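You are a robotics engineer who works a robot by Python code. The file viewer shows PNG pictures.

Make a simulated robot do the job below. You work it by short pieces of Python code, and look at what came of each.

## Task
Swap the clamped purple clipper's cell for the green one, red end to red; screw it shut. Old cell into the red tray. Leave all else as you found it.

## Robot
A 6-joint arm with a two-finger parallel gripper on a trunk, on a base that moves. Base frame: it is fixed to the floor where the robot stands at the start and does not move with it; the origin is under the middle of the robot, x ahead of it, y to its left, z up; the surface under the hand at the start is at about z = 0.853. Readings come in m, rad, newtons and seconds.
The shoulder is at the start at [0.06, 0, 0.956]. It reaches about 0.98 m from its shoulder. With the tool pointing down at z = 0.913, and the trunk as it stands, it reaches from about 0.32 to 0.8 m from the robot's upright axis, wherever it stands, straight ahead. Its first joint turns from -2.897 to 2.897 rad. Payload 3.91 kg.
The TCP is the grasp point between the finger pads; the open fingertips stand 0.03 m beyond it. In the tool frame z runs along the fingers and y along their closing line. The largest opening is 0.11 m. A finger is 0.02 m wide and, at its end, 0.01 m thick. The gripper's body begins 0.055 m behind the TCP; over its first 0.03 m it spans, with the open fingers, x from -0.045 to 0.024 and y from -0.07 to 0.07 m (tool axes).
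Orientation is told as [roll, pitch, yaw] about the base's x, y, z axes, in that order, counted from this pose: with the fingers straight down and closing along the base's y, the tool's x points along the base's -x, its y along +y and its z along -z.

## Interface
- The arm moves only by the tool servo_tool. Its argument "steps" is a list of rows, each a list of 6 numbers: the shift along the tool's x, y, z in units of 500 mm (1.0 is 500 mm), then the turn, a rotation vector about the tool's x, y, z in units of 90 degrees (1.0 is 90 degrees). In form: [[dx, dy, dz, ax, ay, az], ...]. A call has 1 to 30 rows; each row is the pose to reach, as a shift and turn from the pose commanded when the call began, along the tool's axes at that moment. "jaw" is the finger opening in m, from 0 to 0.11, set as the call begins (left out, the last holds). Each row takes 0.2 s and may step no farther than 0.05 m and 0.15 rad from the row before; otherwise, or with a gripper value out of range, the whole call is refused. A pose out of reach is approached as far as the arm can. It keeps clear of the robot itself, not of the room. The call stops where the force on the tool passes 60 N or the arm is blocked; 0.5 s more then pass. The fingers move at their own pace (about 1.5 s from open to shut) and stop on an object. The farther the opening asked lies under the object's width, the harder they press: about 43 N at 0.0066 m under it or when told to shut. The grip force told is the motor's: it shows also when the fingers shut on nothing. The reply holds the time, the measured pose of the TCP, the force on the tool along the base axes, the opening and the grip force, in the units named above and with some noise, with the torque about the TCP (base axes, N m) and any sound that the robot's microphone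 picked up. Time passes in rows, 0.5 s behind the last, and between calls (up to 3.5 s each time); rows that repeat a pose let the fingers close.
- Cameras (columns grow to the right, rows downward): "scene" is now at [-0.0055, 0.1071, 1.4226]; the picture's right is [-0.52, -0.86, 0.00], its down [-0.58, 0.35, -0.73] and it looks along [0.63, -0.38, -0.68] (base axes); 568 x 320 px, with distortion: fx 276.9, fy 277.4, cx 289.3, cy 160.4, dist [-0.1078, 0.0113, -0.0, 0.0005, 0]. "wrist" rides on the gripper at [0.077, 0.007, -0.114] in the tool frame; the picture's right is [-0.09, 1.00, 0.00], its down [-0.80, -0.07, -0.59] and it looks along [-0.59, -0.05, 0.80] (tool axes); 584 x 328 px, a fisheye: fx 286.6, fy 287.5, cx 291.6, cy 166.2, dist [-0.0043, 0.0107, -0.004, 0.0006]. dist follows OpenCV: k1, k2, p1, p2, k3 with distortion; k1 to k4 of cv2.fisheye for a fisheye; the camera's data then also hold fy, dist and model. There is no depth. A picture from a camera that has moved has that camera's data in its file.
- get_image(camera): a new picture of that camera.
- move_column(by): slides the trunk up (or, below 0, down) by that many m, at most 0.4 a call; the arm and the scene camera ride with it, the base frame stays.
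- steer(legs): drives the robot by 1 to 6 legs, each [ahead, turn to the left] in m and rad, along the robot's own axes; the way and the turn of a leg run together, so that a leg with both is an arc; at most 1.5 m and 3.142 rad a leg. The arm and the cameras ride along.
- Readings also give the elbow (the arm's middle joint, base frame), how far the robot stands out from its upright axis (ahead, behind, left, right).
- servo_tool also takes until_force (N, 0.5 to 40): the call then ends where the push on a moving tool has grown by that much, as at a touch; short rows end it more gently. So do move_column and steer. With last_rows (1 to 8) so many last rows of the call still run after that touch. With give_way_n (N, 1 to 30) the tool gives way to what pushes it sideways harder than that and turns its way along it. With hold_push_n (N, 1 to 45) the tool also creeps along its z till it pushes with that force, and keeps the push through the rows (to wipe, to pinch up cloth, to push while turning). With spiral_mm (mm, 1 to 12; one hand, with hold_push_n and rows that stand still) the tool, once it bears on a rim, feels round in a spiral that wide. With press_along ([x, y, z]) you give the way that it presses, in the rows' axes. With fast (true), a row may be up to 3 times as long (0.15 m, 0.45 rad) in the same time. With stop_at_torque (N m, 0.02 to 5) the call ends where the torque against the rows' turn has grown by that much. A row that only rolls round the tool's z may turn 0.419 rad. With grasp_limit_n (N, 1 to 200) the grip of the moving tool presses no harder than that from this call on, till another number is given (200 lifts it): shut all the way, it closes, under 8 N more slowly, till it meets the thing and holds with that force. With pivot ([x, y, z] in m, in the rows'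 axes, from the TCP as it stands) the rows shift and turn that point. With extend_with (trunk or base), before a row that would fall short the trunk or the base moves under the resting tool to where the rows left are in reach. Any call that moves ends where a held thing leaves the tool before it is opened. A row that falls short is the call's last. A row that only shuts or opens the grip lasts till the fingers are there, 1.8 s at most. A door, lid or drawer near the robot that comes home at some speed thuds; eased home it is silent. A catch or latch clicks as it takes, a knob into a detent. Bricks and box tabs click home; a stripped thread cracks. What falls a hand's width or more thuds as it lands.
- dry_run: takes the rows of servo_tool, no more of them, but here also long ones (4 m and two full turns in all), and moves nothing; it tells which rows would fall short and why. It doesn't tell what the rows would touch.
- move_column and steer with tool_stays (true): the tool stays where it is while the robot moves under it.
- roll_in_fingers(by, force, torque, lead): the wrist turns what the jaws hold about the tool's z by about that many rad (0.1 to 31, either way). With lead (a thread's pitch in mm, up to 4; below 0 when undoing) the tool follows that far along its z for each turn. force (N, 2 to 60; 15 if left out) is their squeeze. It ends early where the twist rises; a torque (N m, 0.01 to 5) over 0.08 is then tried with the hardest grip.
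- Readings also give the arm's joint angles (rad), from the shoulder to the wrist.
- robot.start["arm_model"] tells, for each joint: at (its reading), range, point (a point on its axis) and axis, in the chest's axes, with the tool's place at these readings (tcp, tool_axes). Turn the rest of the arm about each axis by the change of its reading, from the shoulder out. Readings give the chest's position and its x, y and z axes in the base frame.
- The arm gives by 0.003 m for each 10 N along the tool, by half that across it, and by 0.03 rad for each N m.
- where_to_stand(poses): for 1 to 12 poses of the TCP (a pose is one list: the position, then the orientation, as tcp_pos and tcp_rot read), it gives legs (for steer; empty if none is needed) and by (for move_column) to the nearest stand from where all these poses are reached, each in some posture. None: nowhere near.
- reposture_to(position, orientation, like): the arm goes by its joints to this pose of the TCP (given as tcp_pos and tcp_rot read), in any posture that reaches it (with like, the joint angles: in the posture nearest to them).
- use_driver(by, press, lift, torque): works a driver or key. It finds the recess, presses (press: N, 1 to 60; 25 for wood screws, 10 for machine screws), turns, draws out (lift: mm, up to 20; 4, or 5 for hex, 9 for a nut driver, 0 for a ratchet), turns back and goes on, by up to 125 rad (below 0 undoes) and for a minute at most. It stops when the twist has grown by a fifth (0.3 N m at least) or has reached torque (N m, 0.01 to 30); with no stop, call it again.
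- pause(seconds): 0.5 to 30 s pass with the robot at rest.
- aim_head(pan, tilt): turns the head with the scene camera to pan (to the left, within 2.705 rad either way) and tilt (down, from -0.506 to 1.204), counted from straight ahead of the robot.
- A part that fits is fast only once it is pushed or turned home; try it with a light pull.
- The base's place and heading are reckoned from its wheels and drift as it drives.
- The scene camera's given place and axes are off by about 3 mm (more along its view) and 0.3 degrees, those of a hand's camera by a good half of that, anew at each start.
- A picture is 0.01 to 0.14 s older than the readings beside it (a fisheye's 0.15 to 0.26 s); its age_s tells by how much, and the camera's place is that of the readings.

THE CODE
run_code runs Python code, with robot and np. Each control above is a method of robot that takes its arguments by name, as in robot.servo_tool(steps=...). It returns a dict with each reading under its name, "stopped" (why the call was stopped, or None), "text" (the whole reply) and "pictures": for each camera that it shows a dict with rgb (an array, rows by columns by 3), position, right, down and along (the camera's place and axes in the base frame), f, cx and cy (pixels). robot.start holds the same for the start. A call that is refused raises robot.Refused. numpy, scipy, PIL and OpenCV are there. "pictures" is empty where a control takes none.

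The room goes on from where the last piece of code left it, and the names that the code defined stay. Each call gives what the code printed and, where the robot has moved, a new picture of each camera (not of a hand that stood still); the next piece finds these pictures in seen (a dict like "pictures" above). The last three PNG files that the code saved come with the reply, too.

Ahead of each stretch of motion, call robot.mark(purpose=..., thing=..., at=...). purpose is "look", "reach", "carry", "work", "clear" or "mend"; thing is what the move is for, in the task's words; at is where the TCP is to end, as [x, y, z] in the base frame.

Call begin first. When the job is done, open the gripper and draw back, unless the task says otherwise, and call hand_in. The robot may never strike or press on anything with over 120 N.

Request:
begin()

```text
The code runs in /workdir/runs/start0.
clock: 0.0
tcp_pos: [0.4296, -0.0151, 1.0214]
tcp_rot: [0.0, 0.001, 0.0]
ft_force: [-1.3, 0.3, -0.2]
torque: [0.01, -0.02, -0.01]
opening: 0.11
grip_force: 0.1
joint angles: [0.04, -0.04, 0.0, 2.075, 0.0, 1.108, -0.04]
elbow: [0.0847, -0.0019, 1.357]
trunk travel left (down, up): [-0.381, 0.229]
robot x, y, heading: [0.0001, -0.0019, 0.003]
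stands out: [0.474, 0.26, 0.263, 0.263]
chest position: [-0.0007, -0.0001, 0.9561]
chest axes: [[1.0, 0.0, -0.0001], [0.0, 1.0, 0.0], [0.0001, 0.0, 1.0]]
head pan, tilt: [-0.545, 0.75]
at 0 s; pictures: scene, wrist
```

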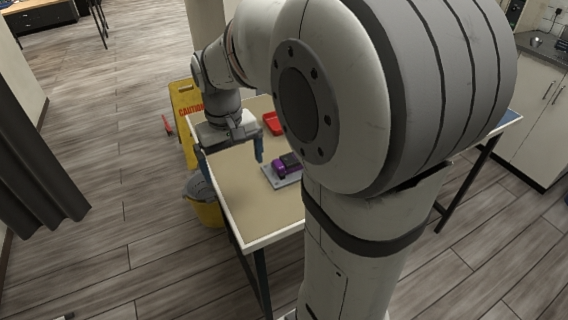

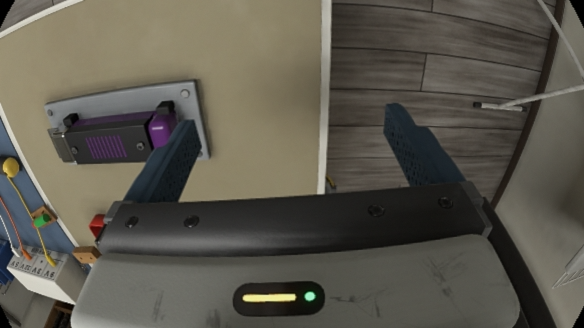

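```python
import json
s=robot.start
for k,v in s.items():
    if k=='pictures':
        for c,p in v.items():
            print(c,{kk:(vv if kk!='rgb' else vv.shape) for kk,vv in p.items()})
    else: print(k,':',v)
from PIL import Image
def save(p,name,sc=3,box=None):
    im=Image.fromarray(p['rgb'] if isinstance(p,dict) else p)
    if box: im=im.crop(box)
    im.resize((int(im.width*sc),int(im.height*sc)),Image.LANCZOS).save(name)
save(s['pictures']['scene'],'a.png');save(s['pictures']['wrist'],'b.png')
print([m for m in dir(robot) if not m.startswith('_')])
```

```text
stopped : None
text : clock: 0.0
tcp_pos: [0.4296, -0.0151, 1.0214]
tcp_rot: [0.0, 0.001, 0.0]
ft_force: [-1.3, 0.3, -0.2]
torque: [0.01, -0.02, -0.01]
opening: 0.11
grip_force: 0.1
joint angles: [0.04, -0.04, 0.0, 2.075, 0.0, 1.108, -0.04]
elbow: [0.0847, -0.0019, 1.357]
trunk travel left (down, up): [-0.381, 0.229]
robot x, y, heading: [0.0001, -0.0019, 0.003]
stands out: [0.474, 0.26, 0.263, 0.263]
chest position: [-0.0007, -0.0001, 0.9561]
chest axes: [[1.0, 0.0, -0.0001], [0.0, 1.0, 0.0], [0.0001, 0.0, 1.0]]
head pan, tilt: [-0.545, 0.75]
clock : 0.0
tcp_pos : [0.4296, -0.0151, 1.0214]
tcp_rot : [0.0, 0.001, 0.0]
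ft_force : [-1.3, 0.3, -0.2]
torque : [0.01, -0.02, -0.01]
opening : 0.11
grip_force : 0.1
joint angles : [0.04, -0.04, 0.0, 2.075, 0.0, 1.108, -0.04]
elbow : [0.0847, -0.0019, 1.357]
trunk travel left (down, up) : [-0.381, 0.229]
robot x, y, heading : [0.0001, -0.0019, 0.003]
stands out : [0.474, 0.26, 0.263, 0.263]
chest position : [-0.0007, -0.0001, 0.9561]
chest axes : [[1.0, 0.0, -0.0001], [0.0, 1.0, 0.0], [0.0001, 0.0, 1.0]]
head pan, tilt : [-0.545, 0.75]
scene {'position': array([-0.0055,  0.1071,  1.4226]), 'right': array([-0.5177, -0.8555,  0.    ]), 'down': array([-0.5831,  0.3528, -0.7318]), 'along': array([ 0.6261, -0.3789, -0.6815]), 'f': 276.9, 'cx': 289.3, 'cy': 160.4, 'fy': 277.4, 'dist': array([-0.1078,  0.0113, -0.    ,  0.0005,  0.    ]), 'model': 'radial', 'age_s': 0.049, 'rgb': (320, 568, 3)}
wrist {'position': array([ 0.3506, -0.0081,  1.1341]), 'right': array([0.0882, 0.9961, 0.    ]), 'down': array([ 0.8019, -0.071 ,  0.5932]), 'along': array([ 0.5909, -0.0523, -0.805 ]), 'f': 286.6, 'cx': 291.6, 'cy': 166.2, 'fy': 287.5, 'dist': array([-0.0043,  0.0107, -0.004 ,  0.0006]), 'model': 'fisheye', 'age_s': 0.203, 'rgb': (328, 584, 3)}
arm_model : {'at': [0.03962, -0.04049, 0.0, 2.07467, 0.0, 1.10741, -0.03962], 'range': [[-2.86234, 2.86234], [-1.46608, 2.05949], [0.0, 0.0], [0.03491, 2.56563], [-2.86234, 2.86234], [-2.00713, 2.00713], [-3.00197, 3.00197]], 'point': [[0.06, 0.0, -0.1598], [0.0599, 0.0, 0.0002], [0.0551, 0.0002, 0.1201], [0.0815, -0.0009, 0.4014], [0.2042, -0.0057, 0.3823], [0.4291, -0.0147, 0.2698], [0.4291, -0.0147, 0.1998]], 'axis': [[0.0001, 0.0, -1.0], [0.0396, 0.9992, 0.0], [0.0, 0.0, 0.0], [0.0396, 0.9992, 0.0], [0.8939, -0.0354, -0.4469], [0.0396, 0.9992, 0.0], [0.0, -0.0001, -1.0]], 'slides': [False, False, False, False, False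, False, False], 'tcp': [0.4291, -0.0147, 0.0648], 'tool_axes': [[-1.0, -0.0001, 0.0], [-0.0001, 1.0, -0.0001], [0.0, -0.0001, -1.0]]}
['Refused', 'start']
at 0 s; pictures: a.png, b.png
```

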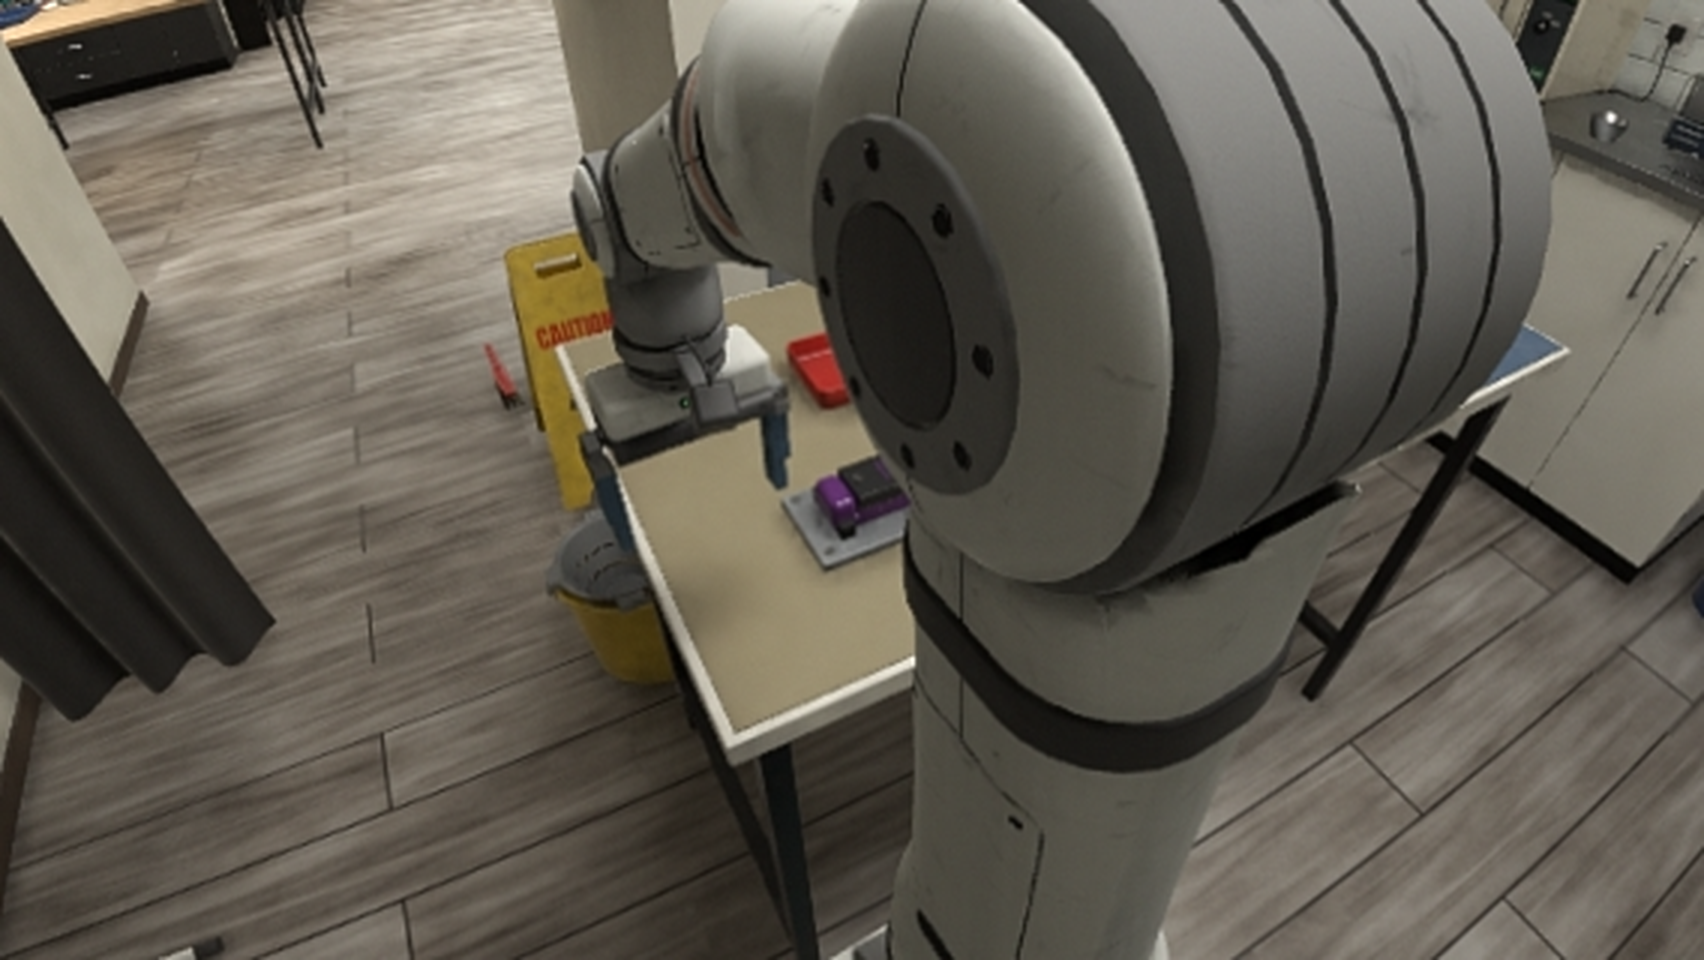

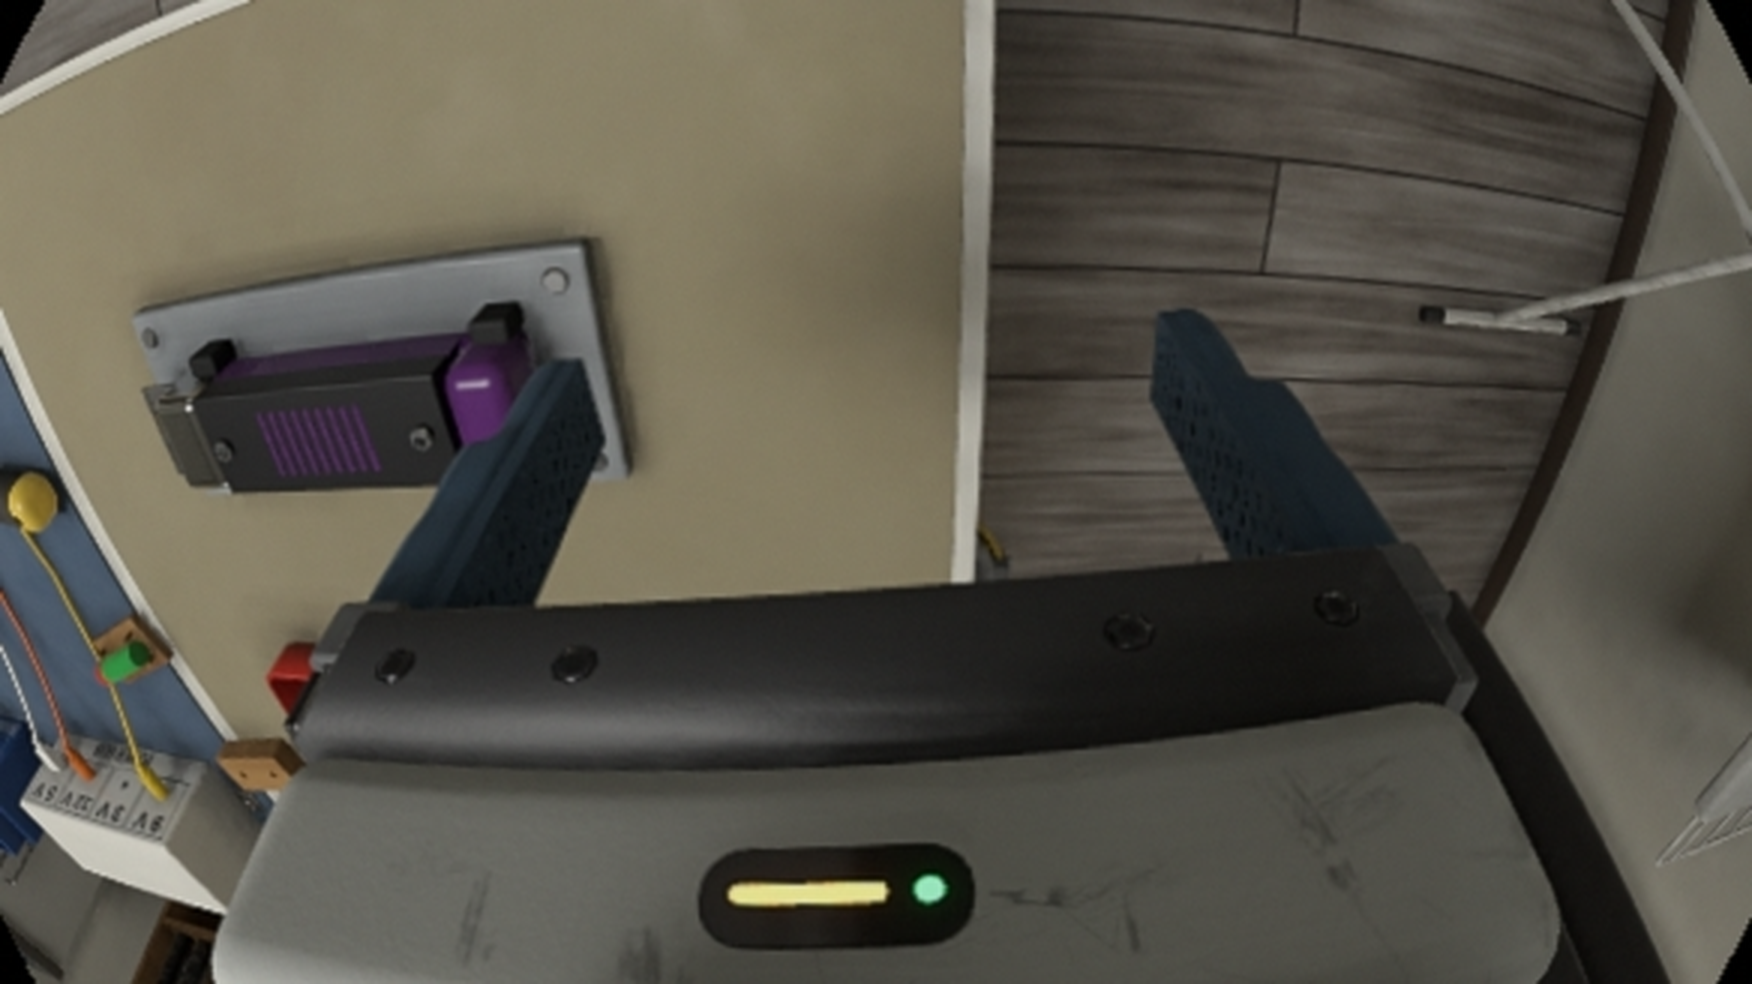

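```python
import cv2
from scipy.spatial.transform import Rotation as Rot
def K(p): return np.array([[p['f'],0,p['cx']],[0,p['fy'],p['cy']],[0,0,1.]])
def camR(p):
    M=np.stack([p['right'],p['down'],p['along']],1).astype(float)
    U,_,Vt=np.linalg.svd(M); return U@Vt
def ray(p,uv):
    uv=np.array(uv,float).reshape(-1,1,2)
    if p['model']=='fisheye':
        x=(uv[:,0,0]-p['cx'])/p['f']; y=(uv[:,0,1]-p['cy'])/p['fy']
        td=np.hypot(x,y); th=td.copy(); k=p['dist']
        for i in range(20):
            t2=th*th
            f=th*(1+k[0]*t2+k[1]*t2**2+k[2]*t2**3+k[3]*t2**4)-td
            th-=f/(1+3*k[0]*t2+5*k[1]*t2**2+7*k[2]*t2**3+9*k[3]*t2**4)
        s_=np.sin(th)/np.maximum(td,1e-9)
        d=np.stack([x*s_,y*s_,np.cos(th)],1)
    else:
        n=cv2.undistortPointsIter(uv,K(p),np.array(p['dist'],float),None,None,(3,50,1e-9))[:,0]
        d=np.c_[n,np.ones(len(n))]; d/=np.linalg.norm(d,axis=1,keepdims=True)
    return (d@camR(p).T).squeeze()
def onz(p,uv,z):
    d=np.atleast_2d(ray(p,uv)); o=np.array(p['position'])
    return (o+d*((z-o[2])/d[:,2])[:,None]).squeeze()
def proj(p,P):
    P=np.atleast_2d(np.array(P,float)); c=(P-np.array(p['position']))@camR(p)
    k=p['dist']
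    if p['model']=='fisheye':
        r=np.hypot(c[:,0],c[:,1]); th=np.arctan2(r,c[:,2]); t2=th*th
        td=th*(1+k[0]*t2+k[1]*t2**2+k[2]*t2**3+k[3]*t2**4); s_=td/np.maximum(r,1e-12)
        return np.stack([p['cx']+p['f']*c[:,0]*s_,p['cy']+p['fy']*c[:,1]*s_],1).squeeze()
    x=c[:,0]/c[:,2];y=c[:,1]/c[:,2];r2=x*x+y*y
    g=1+k[0]*r2+k[1]*r2**2+k[4]*r2**3
    xd=x*g+2*k[2]*x*y+k[3]*(r2+2*x*x); yd=y*g+k[2]*(r2+2*y*y)+2*k[3]*x*y
    return np.stack([p['cx']+p['f']*xd,p['cy']+p['fy']*yd],1).squeeze()
def tri(obs):
    A=np.zeros((3,3));b=np.zeros(3)
    for p,uv in obs:
        d=ray(p,uv);M=np.eye(3)-np.outer(d,d);A+=M;b+=M@np.array(p['position'])
    X=np.linalg.solve(A,b)
    return X,[np.round(proj(p,X)-np.array(uv),2) for p,uv in obs]
np.set_printoptions(precision=4,suppress=True,linewidth=150)
S0=s['pictures']['scene'];W0=s['pictures']['wrist']
def d3(u,v): return ((u+.5)/3-.5,(v+.5)/3-.5)
for n,uv,z in [('plate c1',(588,240),.86),('plate c2',(135,313),.86),('plate c3',(630,475),.86),('screw1',(421,437),.895),('screw2',(223,451),.895),('green',(125,660),.88),('tray',(290,670),.87),('block',(260,765),.89),('edge',(980,10),.853),('edge',(965,570),.853),('front',(10,105),.853),('front',(240,0),.853)]:
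    print(n,onz(W0,d3(*uv),z))
for n,uv,z in [('plate c1',(828,568),.86),('plate c3',(783,500),.86),('corner',(730,745),.853),('corner',(558,347),.853),('corner',(1568,350),.853),('tray',(830,405),.853),('tray',(790,345),.87)]:
    print(n,onz(S0,d3(*uv),z))
print(tri([(W0,d3(555,280)),(S0,d3(830,550))]))
```

```text
plate c1 [ 0.4331 -0.1146  0.86  ]
plate c2 [ 0.4193 -0.3476  0.86  ]
plate c3 [ 0.531  -0.1225  0.86  ]
screw1 [ 0.4837 -0.1848  0.895 ]
screw2 [ 0.4778 -0.2886  0.895 ]
green [ 0.6198 -0.5057  0.88  ]
tray [ 0.6333 -0.3627  0.87  ]
block [ 0.7009 -0.4266  0.89  ]
edge [0.3716 0.0227 0.853 ]
edge [0.5981 0.0089 0.853 ]
front [ 0.3025 -0.3966  0.853 ]
front [ 0.3124 -0.2368  0.853 ]
plate c1 [ 0.434 -0.116  0.86 ]
plate c3 [ 0.5329 -0.1211  0.86  ]
corner [0.3223 0.032  0.853 ]
corner [ 0.9298 -0.0057  0.853 ]
corner [ 0.2529 -1.1527  0.853 ]
tray [ 0.6486 -0.2378  0.853 ]
tray [ 0.7558 -0.2436  0.87  ]
(array([ 0.4406, -0.1231,  0.8745]), [array([ 0.83, -0.3 ]), array([ 0.25, -0.23])])
at 0 s; pictures: none, as the robot has not moved
```

```python
robot.mark(purpose="look",thing="floor beside the table, on the way to the clipper",at=s['tcp_pos'])
r=robot.aim_head(pan=-1.9,tilt=1.1)
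print(r['text'])
p=r['pictures'].get('scene') or robot.get_image(camera='scene')['pictures']['scene']
S1=p
save(p,'a.png')
```

```text
clock: 1.9
tcp_pos: [0.4296, -0.0151, 1.0214]
tcp_rot: [0.0, 0.001, 0.0]
ft_force: [0.1, 0.3, 0.4]
torque: [-0.01, -0.01, 0.0]
opening: 0.11
grip_force: 0.1
joint angles: [0.04, -0.04, 0.0, 2.075, 0.0, 1.108, -0.04]
elbow: [0.0847, -0.0019, 1.357]
trunk travel left (down, up): [-0.381, 0.229]
robot x, y, heading: [0.0001, -0.0019, 0.003]
stands out: [0.474, 0.26, 0.263, 0.263]
chest position: [-0.0008, -0.0001, 0.9561]
chest axes: [[1.0, 0.0, 0.0], [0.0, 1.0, 0.0], [0.0, 0.0, 1.0]]
head pan, tilt: [-1.901, 1.1]
at 2 s; pictures: scene, wrist, a.png
```

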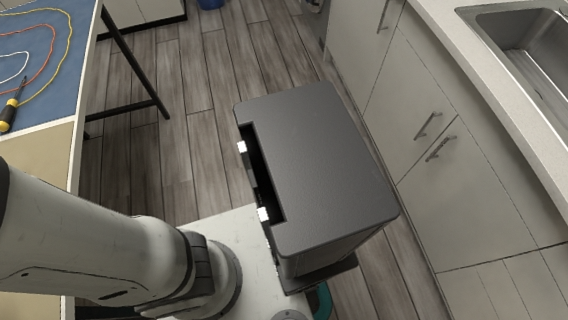

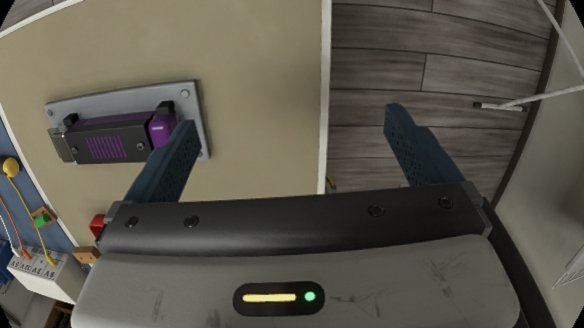

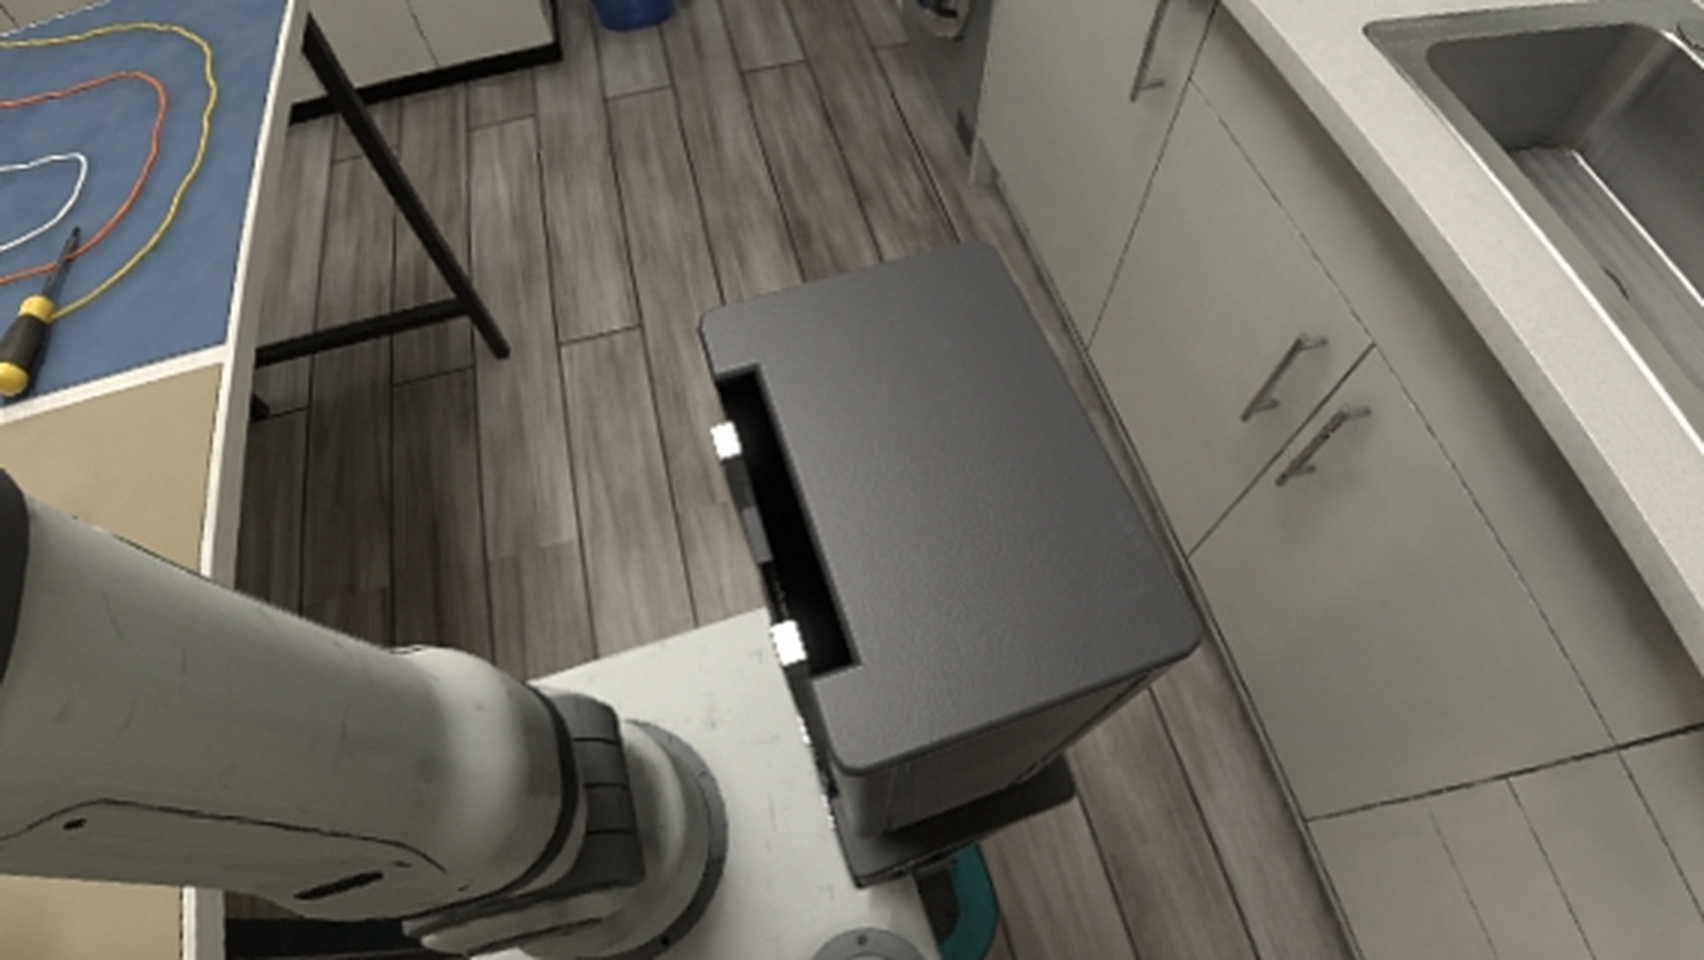

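```python
print(S1['position'])
for n,uv,z in [('cab floor',(1085,350),0.0),('cab floor',(1355,950),0),('cab floor',(1085,350),0.1),('cab floor',(1355,950),0.1),('counter',(1230,0),.9),('counter',(1700,560),.9),('leg',(503,355),0),('table edge',(310,10),.83),('table edge',(225,900),.83),('handle end',(10,380),.87),('tip',(77,230),.86),('base edge',(530,680),.25),('base edge',(765,608),.25),('base edge',(530,680),.79),('base edge',(765,608),.79),('teal',(995,900),.2),('col',(700,320),1.2),('col',(1195,640),1.2),('div',(222,355),.853),('div',(0,415),.853)]:
    print(n,onz(S1,d3(*uv),z))
for n,uv,z in [('leg top',(778,760),.8),('leg',(805,950),.5),('base',(840,950),.79),('base',(1160,940),.79)]:
    print(n,onz(S0,d3(*uv),z))
print(tri([(W0,d3(32,500)),(S1,d3(10,378))]))
save(W0,'a.png',8,(0,140,130,328))
```

```text
[-0.0969  0.0904  1.3967]
cab floor [-0.8514 -0.7269  0.    ]
cab floor [-0.7787  0.4364  0.    ]
cab floor [-0.7974 -0.6684  0.1   ]
cab floor [-0.7299  0.4116  0.1   ]
counter [-0.7158 -0.5577  0.9   ]
counter [-0.7268  0.106   0.9   ]
leg [ 0.3026 -1.1147  0.    ]
table edge [ 0.2512 -1.0253  0.83  ]
table edge [ 0.3149 -0.0274  0.83  ]
handle end [ 0.5024 -0.5058  0.87  ]
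tip [ 0.4734 -0.6933  0.86  ]
base edge [ 0.2684 -0.3209  0.25  ]
base edge [-0.0784 -0.3178  0.25  ]
base edge [ 0.0964 -0.1272  0.79  ]
base edge [-0.0871 -0.1256  0.79  ]
teal [-0.2514  0.1523  0.2   ]
col [-0.0994 -0.0718  1.2   ]
col [-0.1914  0.0631  1.2   ]
div [ 0.3032 -0.4699  0.853 ]
div [ 0.5251 -0.4866  0.853 ]
leg top [ 0.3203 -0.0031  0.8   ]
leg [0.2671 0.0199 0.5   ]
base [0.1687 0.0259 0.79  ]
base [ 0.0512 -0.1734  0.79  ]
(array([ 0.4997, -0.505 ,  0.8731]), [array([ 0.06, -0.13]), array([-0.09, -0.06])])
at 2 s; pictures: a.png
```

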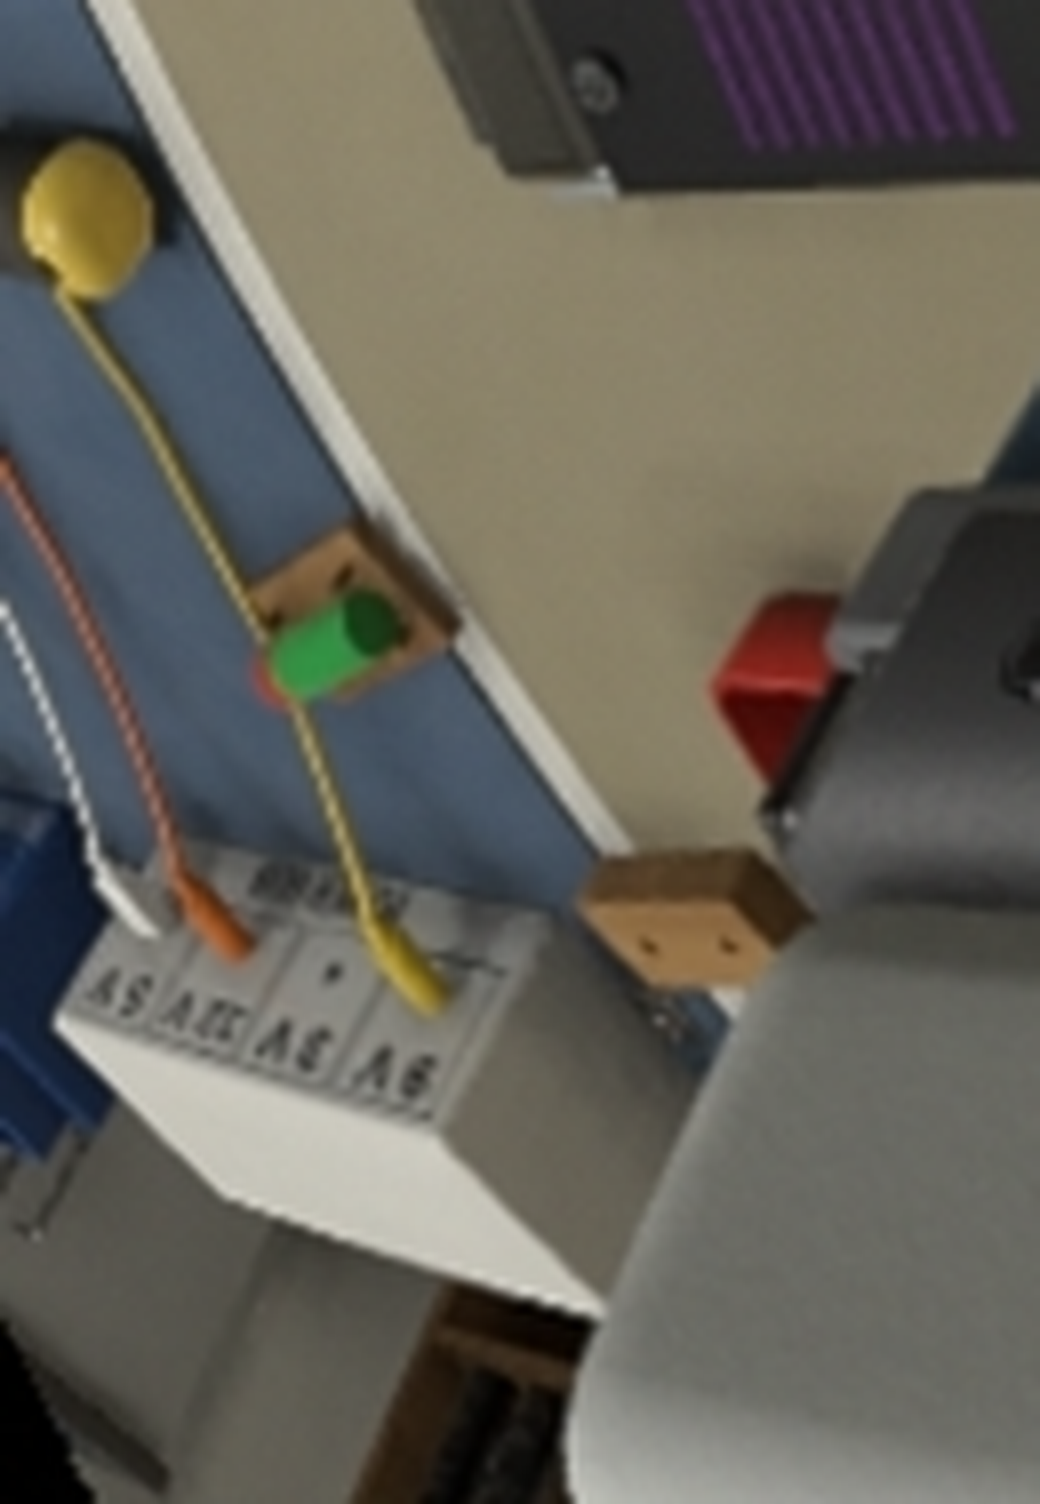

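```python
robot.mark(purpose="reach",thing="stand in front of the clamped purple clipper",at=[0.08,-0.42,1.02])
r=robot.steer(legs=[[0,-1.38]])
print(r['text'])
r=robot.aim_head(pan=0.75,tilt=0.72)
print(r['text'])
S2=r['pictures']['scene'];W2=r['pictures']['wrist']
save(S2,'a.png')
```

```text
clock: 5.9
tcp_pos: [0.0869, -0.422, 1.0207]
tcp_rot: [-0.001, -0.002, -1.363]
ft_force: [-1.1, 0.2, 1.1]
torque: [-0.01, 0.0, -0.02]
opening: 0.11
grip_force: 0.0
joint angles: [0.038, -0.042, 0.0, 2.075, -0.002, 1.107, -0.037]
elbow: [0.029, -0.0806, 1.3564]
trunk travel left (down, up): [-0.381, 0.229]
robot x, y, heading: [0.0145, -0.0009, -1.361]
stands out: [0.474, 0.26, 0.263, 0.263]
chest position: [0.0127, -0.0009, 0.9552]
chest axes: [[0.2055, -0.9787, 0.0002], [0.9787, 0.2055, 0.0002], [-0.0002, 0.0002, 1.0]]
head pan, tilt: [-1.902, 1.1]
clock: 8.7
tcp_pos: [0.0865, -0.4223, 1.0205]
tcp_rot: [-0.002, -0.002, -1.365]
ft_force: [0.2, -0.3, -0.1]
torque: [0.01, -0.03, 0.0]
opening: 0.11
grip_force: 0.1
joint angles: [0.038, -0.042, 0.0, 2.075, -0.002, 1.107, -0.038]
elbow: [0.029, -0.0806, 1.3564]
trunk travel left (down, up): [-0.381, 0.229]
robot x, y, heading: [0.0145, -0.0009, -1.363]
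stands out: [0.474, 0.26, 0.284, 0.263]
chest position: [0.0129, -0.0011, 0.9551]
chest axes: [[0.2041, -0.979, -0.0001], [0.979, 0.2041, 0.0], [0.0, 0.0, 1.0]]
head pan, tilt: [0.749, 0.721]
Traceback (most recent call last):
  File "code5", line 7, in <module>
    S2=r['pictures']['scene'];W2=r['pictures']['wrist']
       ~~~~~~~~~~~~~^^^^^^^^^
KeyError: 'scene'
at 9 s; pictures: scene, wrist
```

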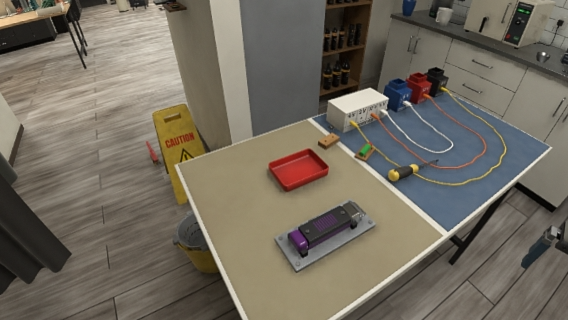

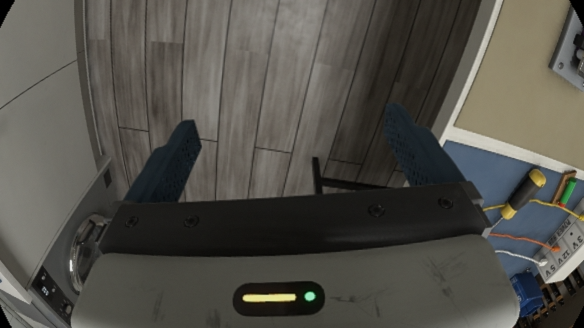

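```python
def grab(cam,n=6):
    ps=[robot.get_image(camera=cam)['pictures'][cam] for i in range(n)]
    p=dict(ps[-1]); p['rgb']=np.clip(np.mean([q['rgb'].astype(float) for q in ps],0)+.5,0,255).astype(np.uint8)
    for k in ['position','right','down','along']: p[k]=np.mean([q[k] for q in ps],0)
    return p
S2=grab('scene');W2=grab('wrist')
save(S2,'a.png',7,(255,100,465,280))
save(W2,'b.png',8,(470,130,584,290))
print(robot.get_image(camera='scene')['text'])
```

```text
taken
at 9 s; pictures: a.png, b.png
```

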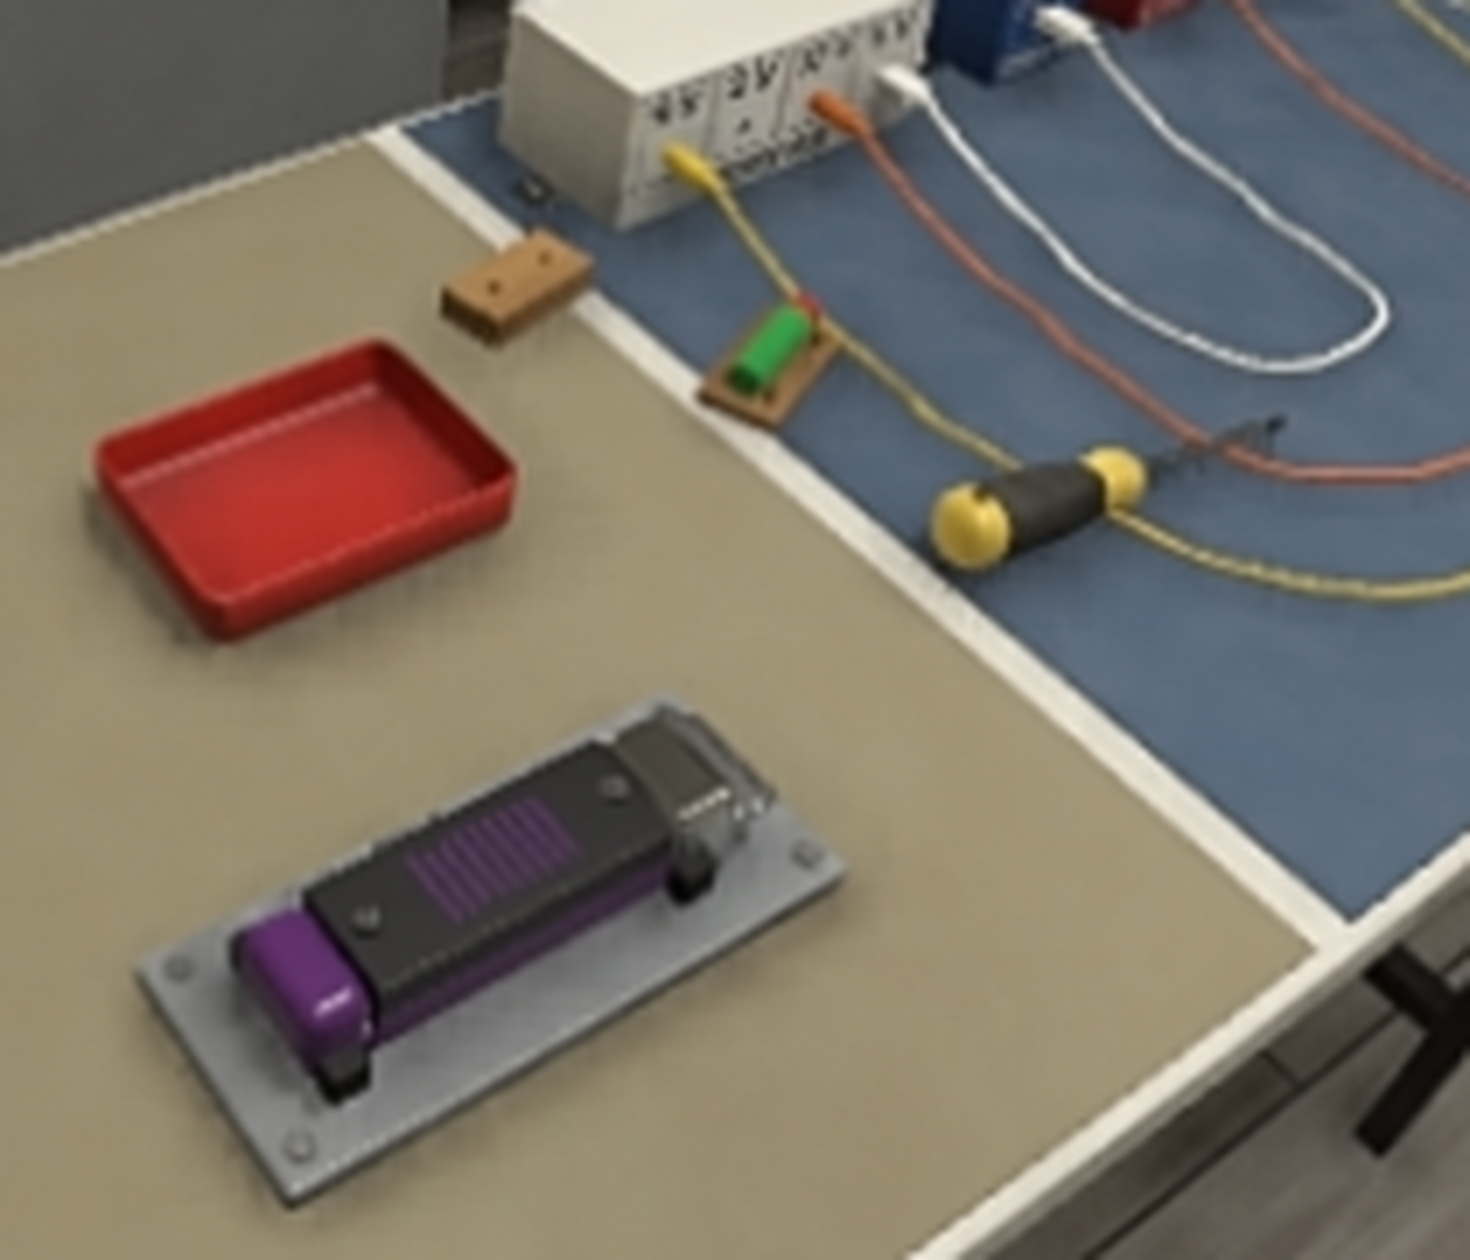

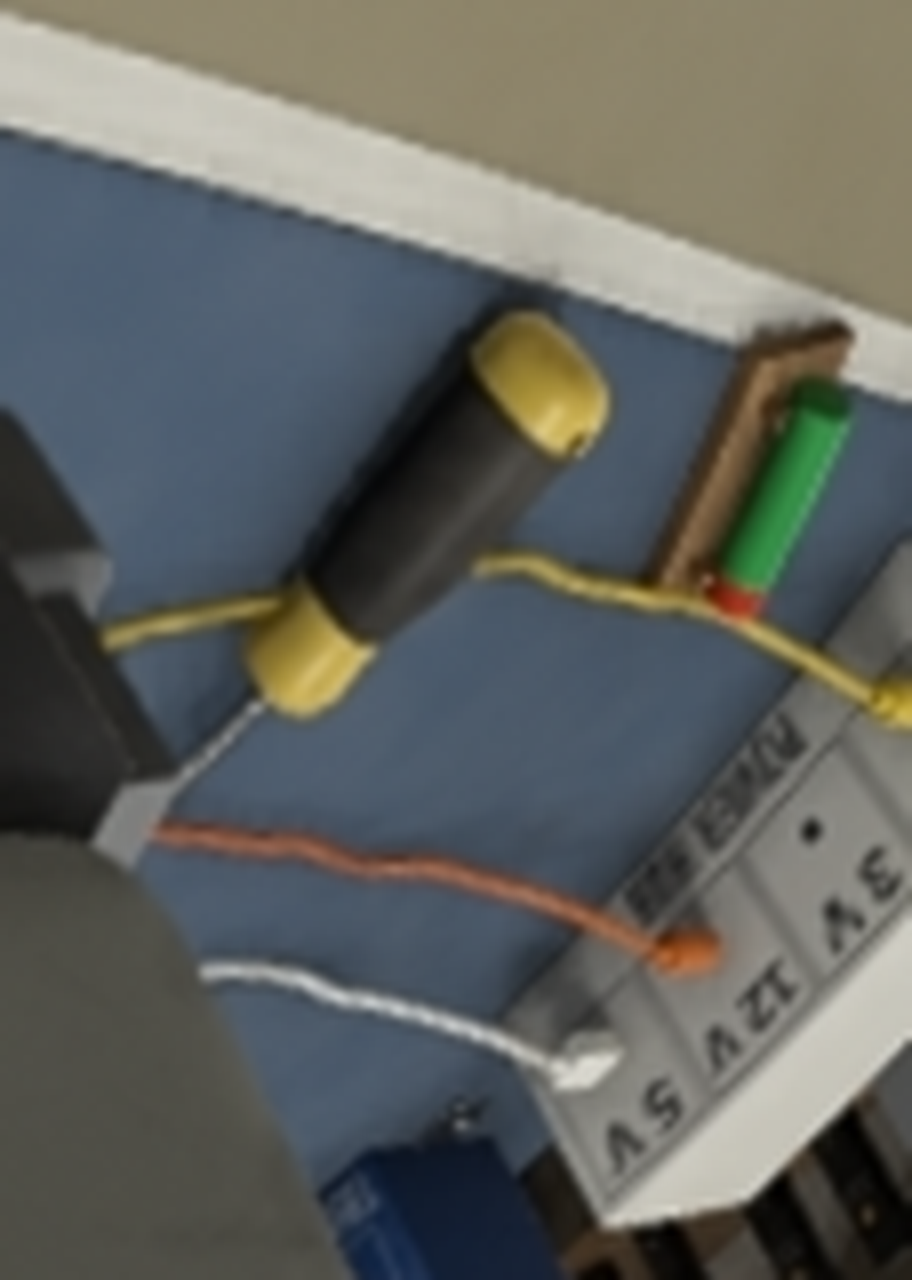

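```python
robot.mark(purpose="reach",thing="stand in front of the clamped purple clipper",at=[0.43,-0.48,1.02])
r=robot.steer(legs=[[0.32,-0.26],[0,1.25]])
print(r['text'])
r=robot.aim_head(pan=0.0,tilt=0.85)
print(r['text'])
S3=grab('scene');W3=grab('wrist')
save(S3,'a.png');save(W3,'b.png')
```

```text
clock: 14.6
tcp_pos: [0.4383, -0.4803, 1.0208]
tcp_rot: [0.0, -0.003, -0.324]
ft_force: [0.2, -0.1, 0.1]
torque: [0.03, -0.03, 0.02]
opening: 0.11
grip_force: 0.1
joint angles: [0.038, -0.044, 0.0, 2.075, 0.0, 1.107, -0.038]
elbow: [0.1166, -0.3525, 1.3546]
trunk travel left (down, up): [-0.381, 0.229]
robot x, y, heading: [0.0383, -0.3299, -0.319]
stands out: [0.474, 0.26, 0.285, 0.263]
chest position: [0.0371, -0.3303, 0.9551]
chest axes: [[0.9476, -0.3194, -0.0003], [0.3194, 0.9476, -0.0003], [0.0004, 0.0002, 1.0]]
head pan, tilt: [0.749, 0.721]
clock: 16.1
tcp_pos: [0.438, -0.4803, 1.0209]
tcp_rot: [0.0, -0.003, -0.324]
ft_force: [-0.4, 1.0, -0.3]
torque: [-0.05, -0.02, 0.01]
opening: 0.11
grip_force: 0.1
joint angles: [0.038, -0.044, 0.0, 2.075, 0.0, 1.107, -0.038]
elbow: [0.1166, -0.3525, 1.3546]
trunk travel left (down, up): [-0.381, 0.229]
robot x, y, heading: [0.0382, -0.3298, -0.319]
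stands out: [0.474, 0.26, 0.263, 0.263]
chest position: [0.0368, -0.3304, 0.9551]
chest axes: [[0.9477, -0.3191, 0.0], [0.3191, 0.9477, 0.0], [0.0, 0.0, 1.0]]
head pan, tilt: [0.0, 0.85]
at 16 s; pictures: scene, wrist, a.png, b.png
```

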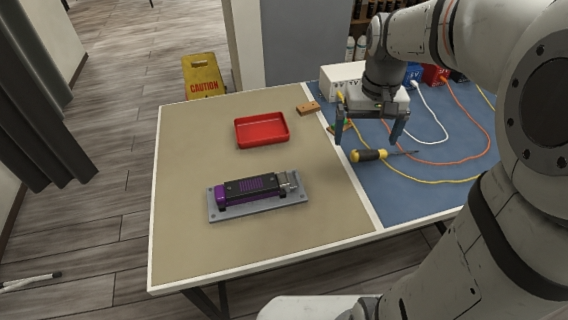

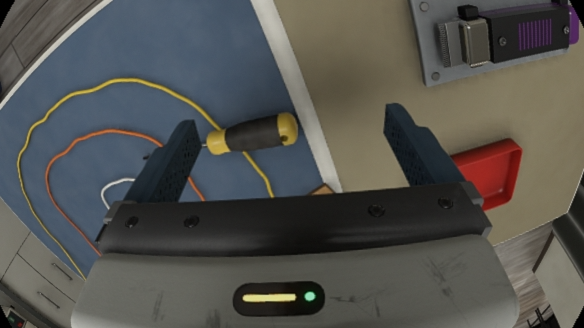

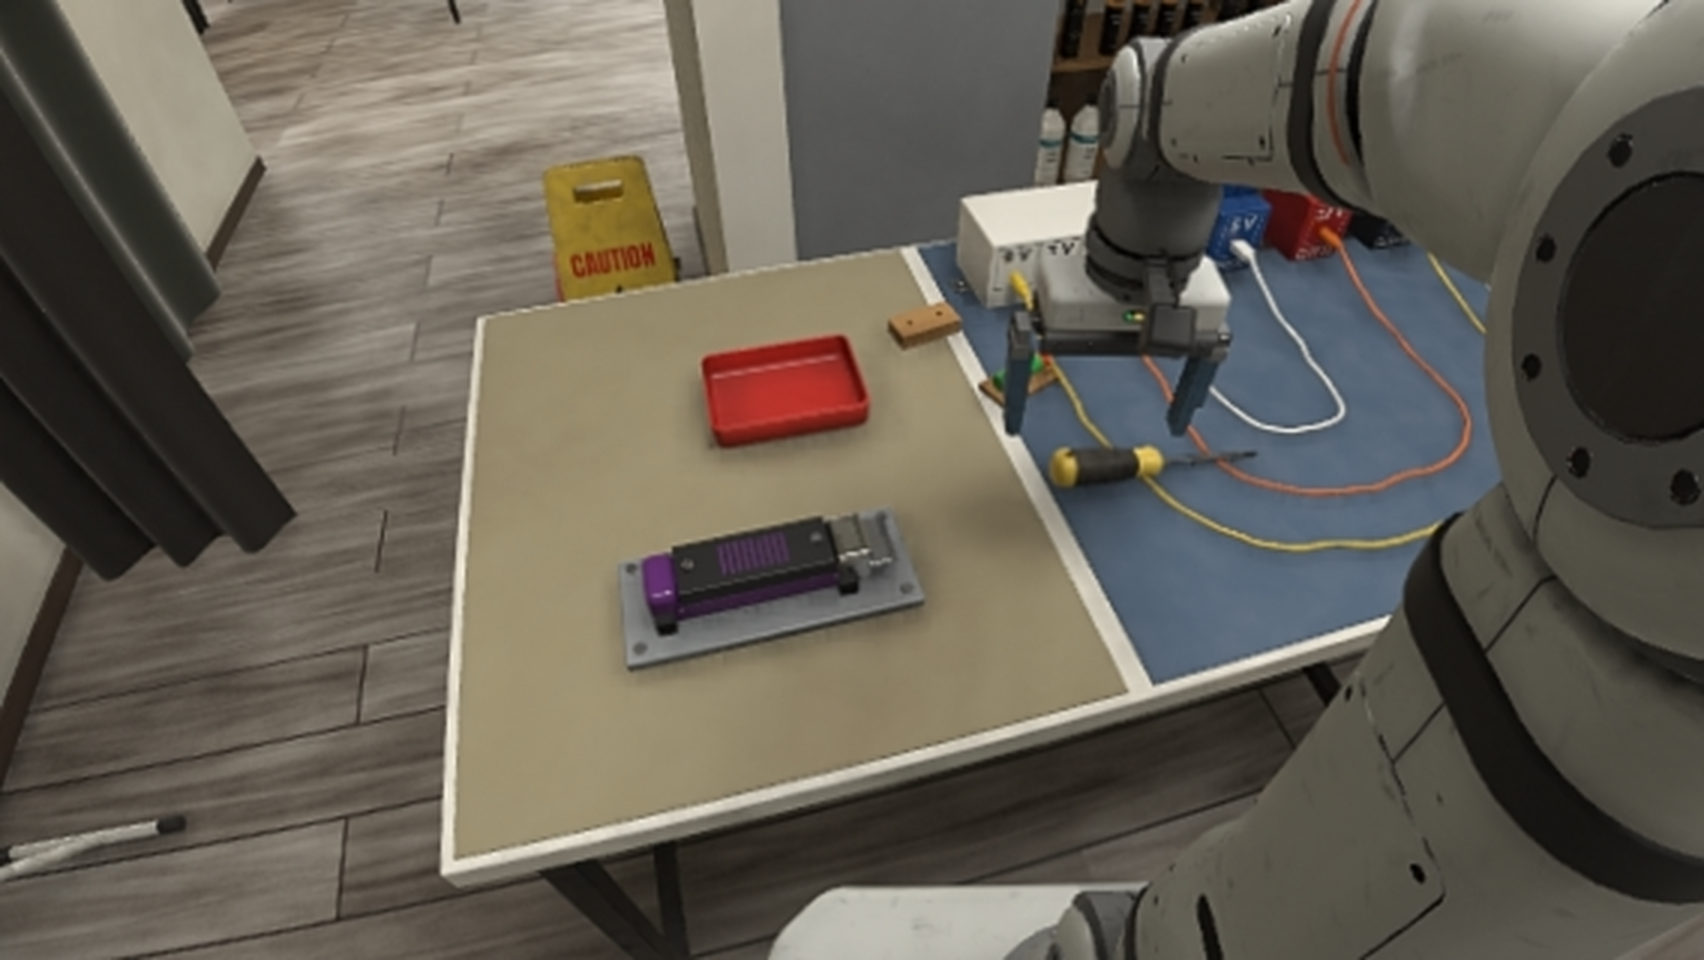

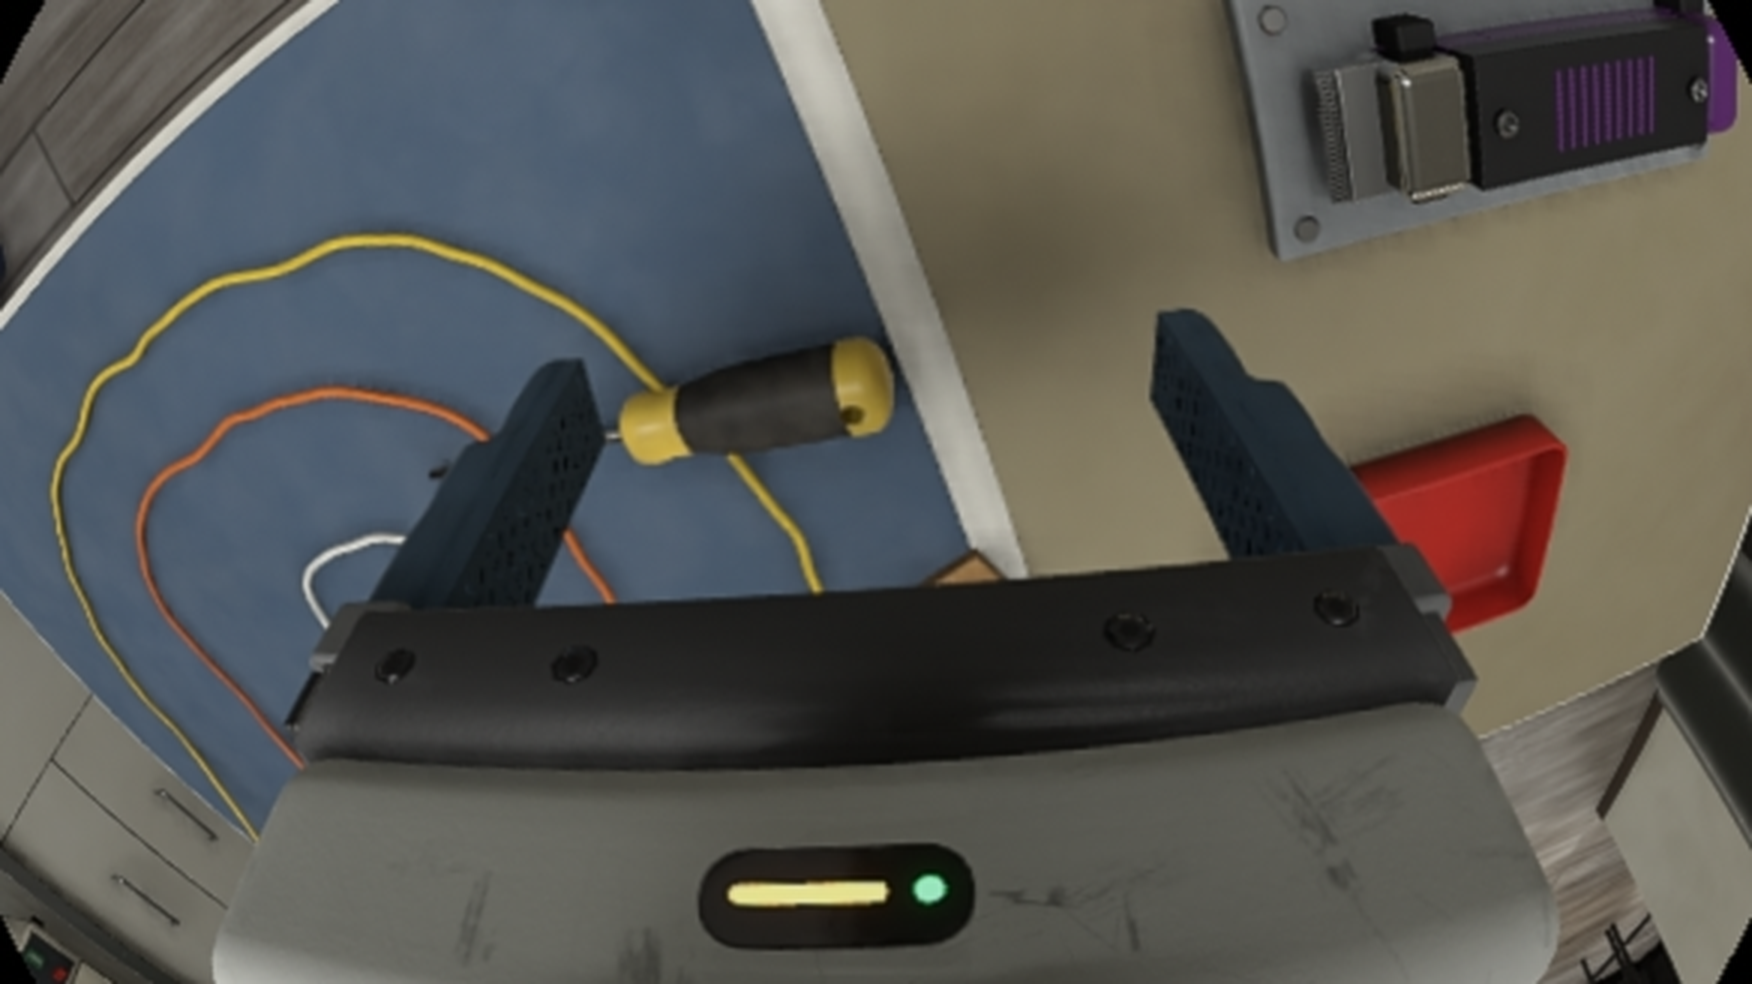

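```python
save(W3,'a.png',14,(470,0,584,75))
save(W0,'b.png',14,(55,110,165,175))
for n,a,b in [('screwA',(1508,123),(817,538)),('screwB',(1700,91),(687,565)),('bolt1',(1272,19),(907,588)),('bolt2',(1306,229),(884,517)),('tip',(430,474),(1256,454)),('neck',(620,434),(1163,461)),('end',(892,384),(1050,468)),('traycorner',(1566,450),(702,360))]:
    print(n,tri([(W3,d3(*a)),(S3,d3(*b))]))
for n,uv,z in [('hole1',(909,323),.868),('hole2',(940,316),.868),('tray',(785,390),.86),('cell',(1020,372),.875)]:
    print(n,onz(S3,d3(*uv),z))
```

```text
screwA (array([ 0.471 , -0.2757,  0.9014]), [array([0.77, 1.09]), array([0.27, 0.47])])
screwB (array([ 0.4781, -0.1744,  0.901 ]), [array([0.5 , 0.81]), array([0.2 , 0.41])])
bolt1 (array([ 0.4291, -0.3368,  0.8622]), [array([1.37, 1.23]), array([0.52, 0.53])])
bolt2 (array([ 0.5045, -0.3428,  0.8624]), [array([0.4 , 0.53]), array([0.15, 0.23])])
tip (array([ 0.462 , -0.694 ,  0.8667]), [array([ 0.33, -0.28]), array([ 0.17, -0.12])])
neck (array([ 0.4824, -0.6053,  0.8661]), [array([ 0.82, -0.04]), array([ 0.36, -0.01])])
end (array([ 0.5076, -0.5032,  0.8641]), [array([1.44, 1.05]), array([0.56, 0.45])])
traycorner (array([ 0.6521, -0.2311,  0.9102]), [array([ 9.67, 21.11]), array([ 3.77, 11.08])])
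hole1 [ 0.7409 -0.4531  0.868 ]
hole2 [ 0.7418 -0.4888  0.868 ]
tray [ 0.6899 -0.3038  0.86  ]
cell [ 0.6256 -0.5265  0.875 ]
at 16 s; pictures: a.png, b.png
```

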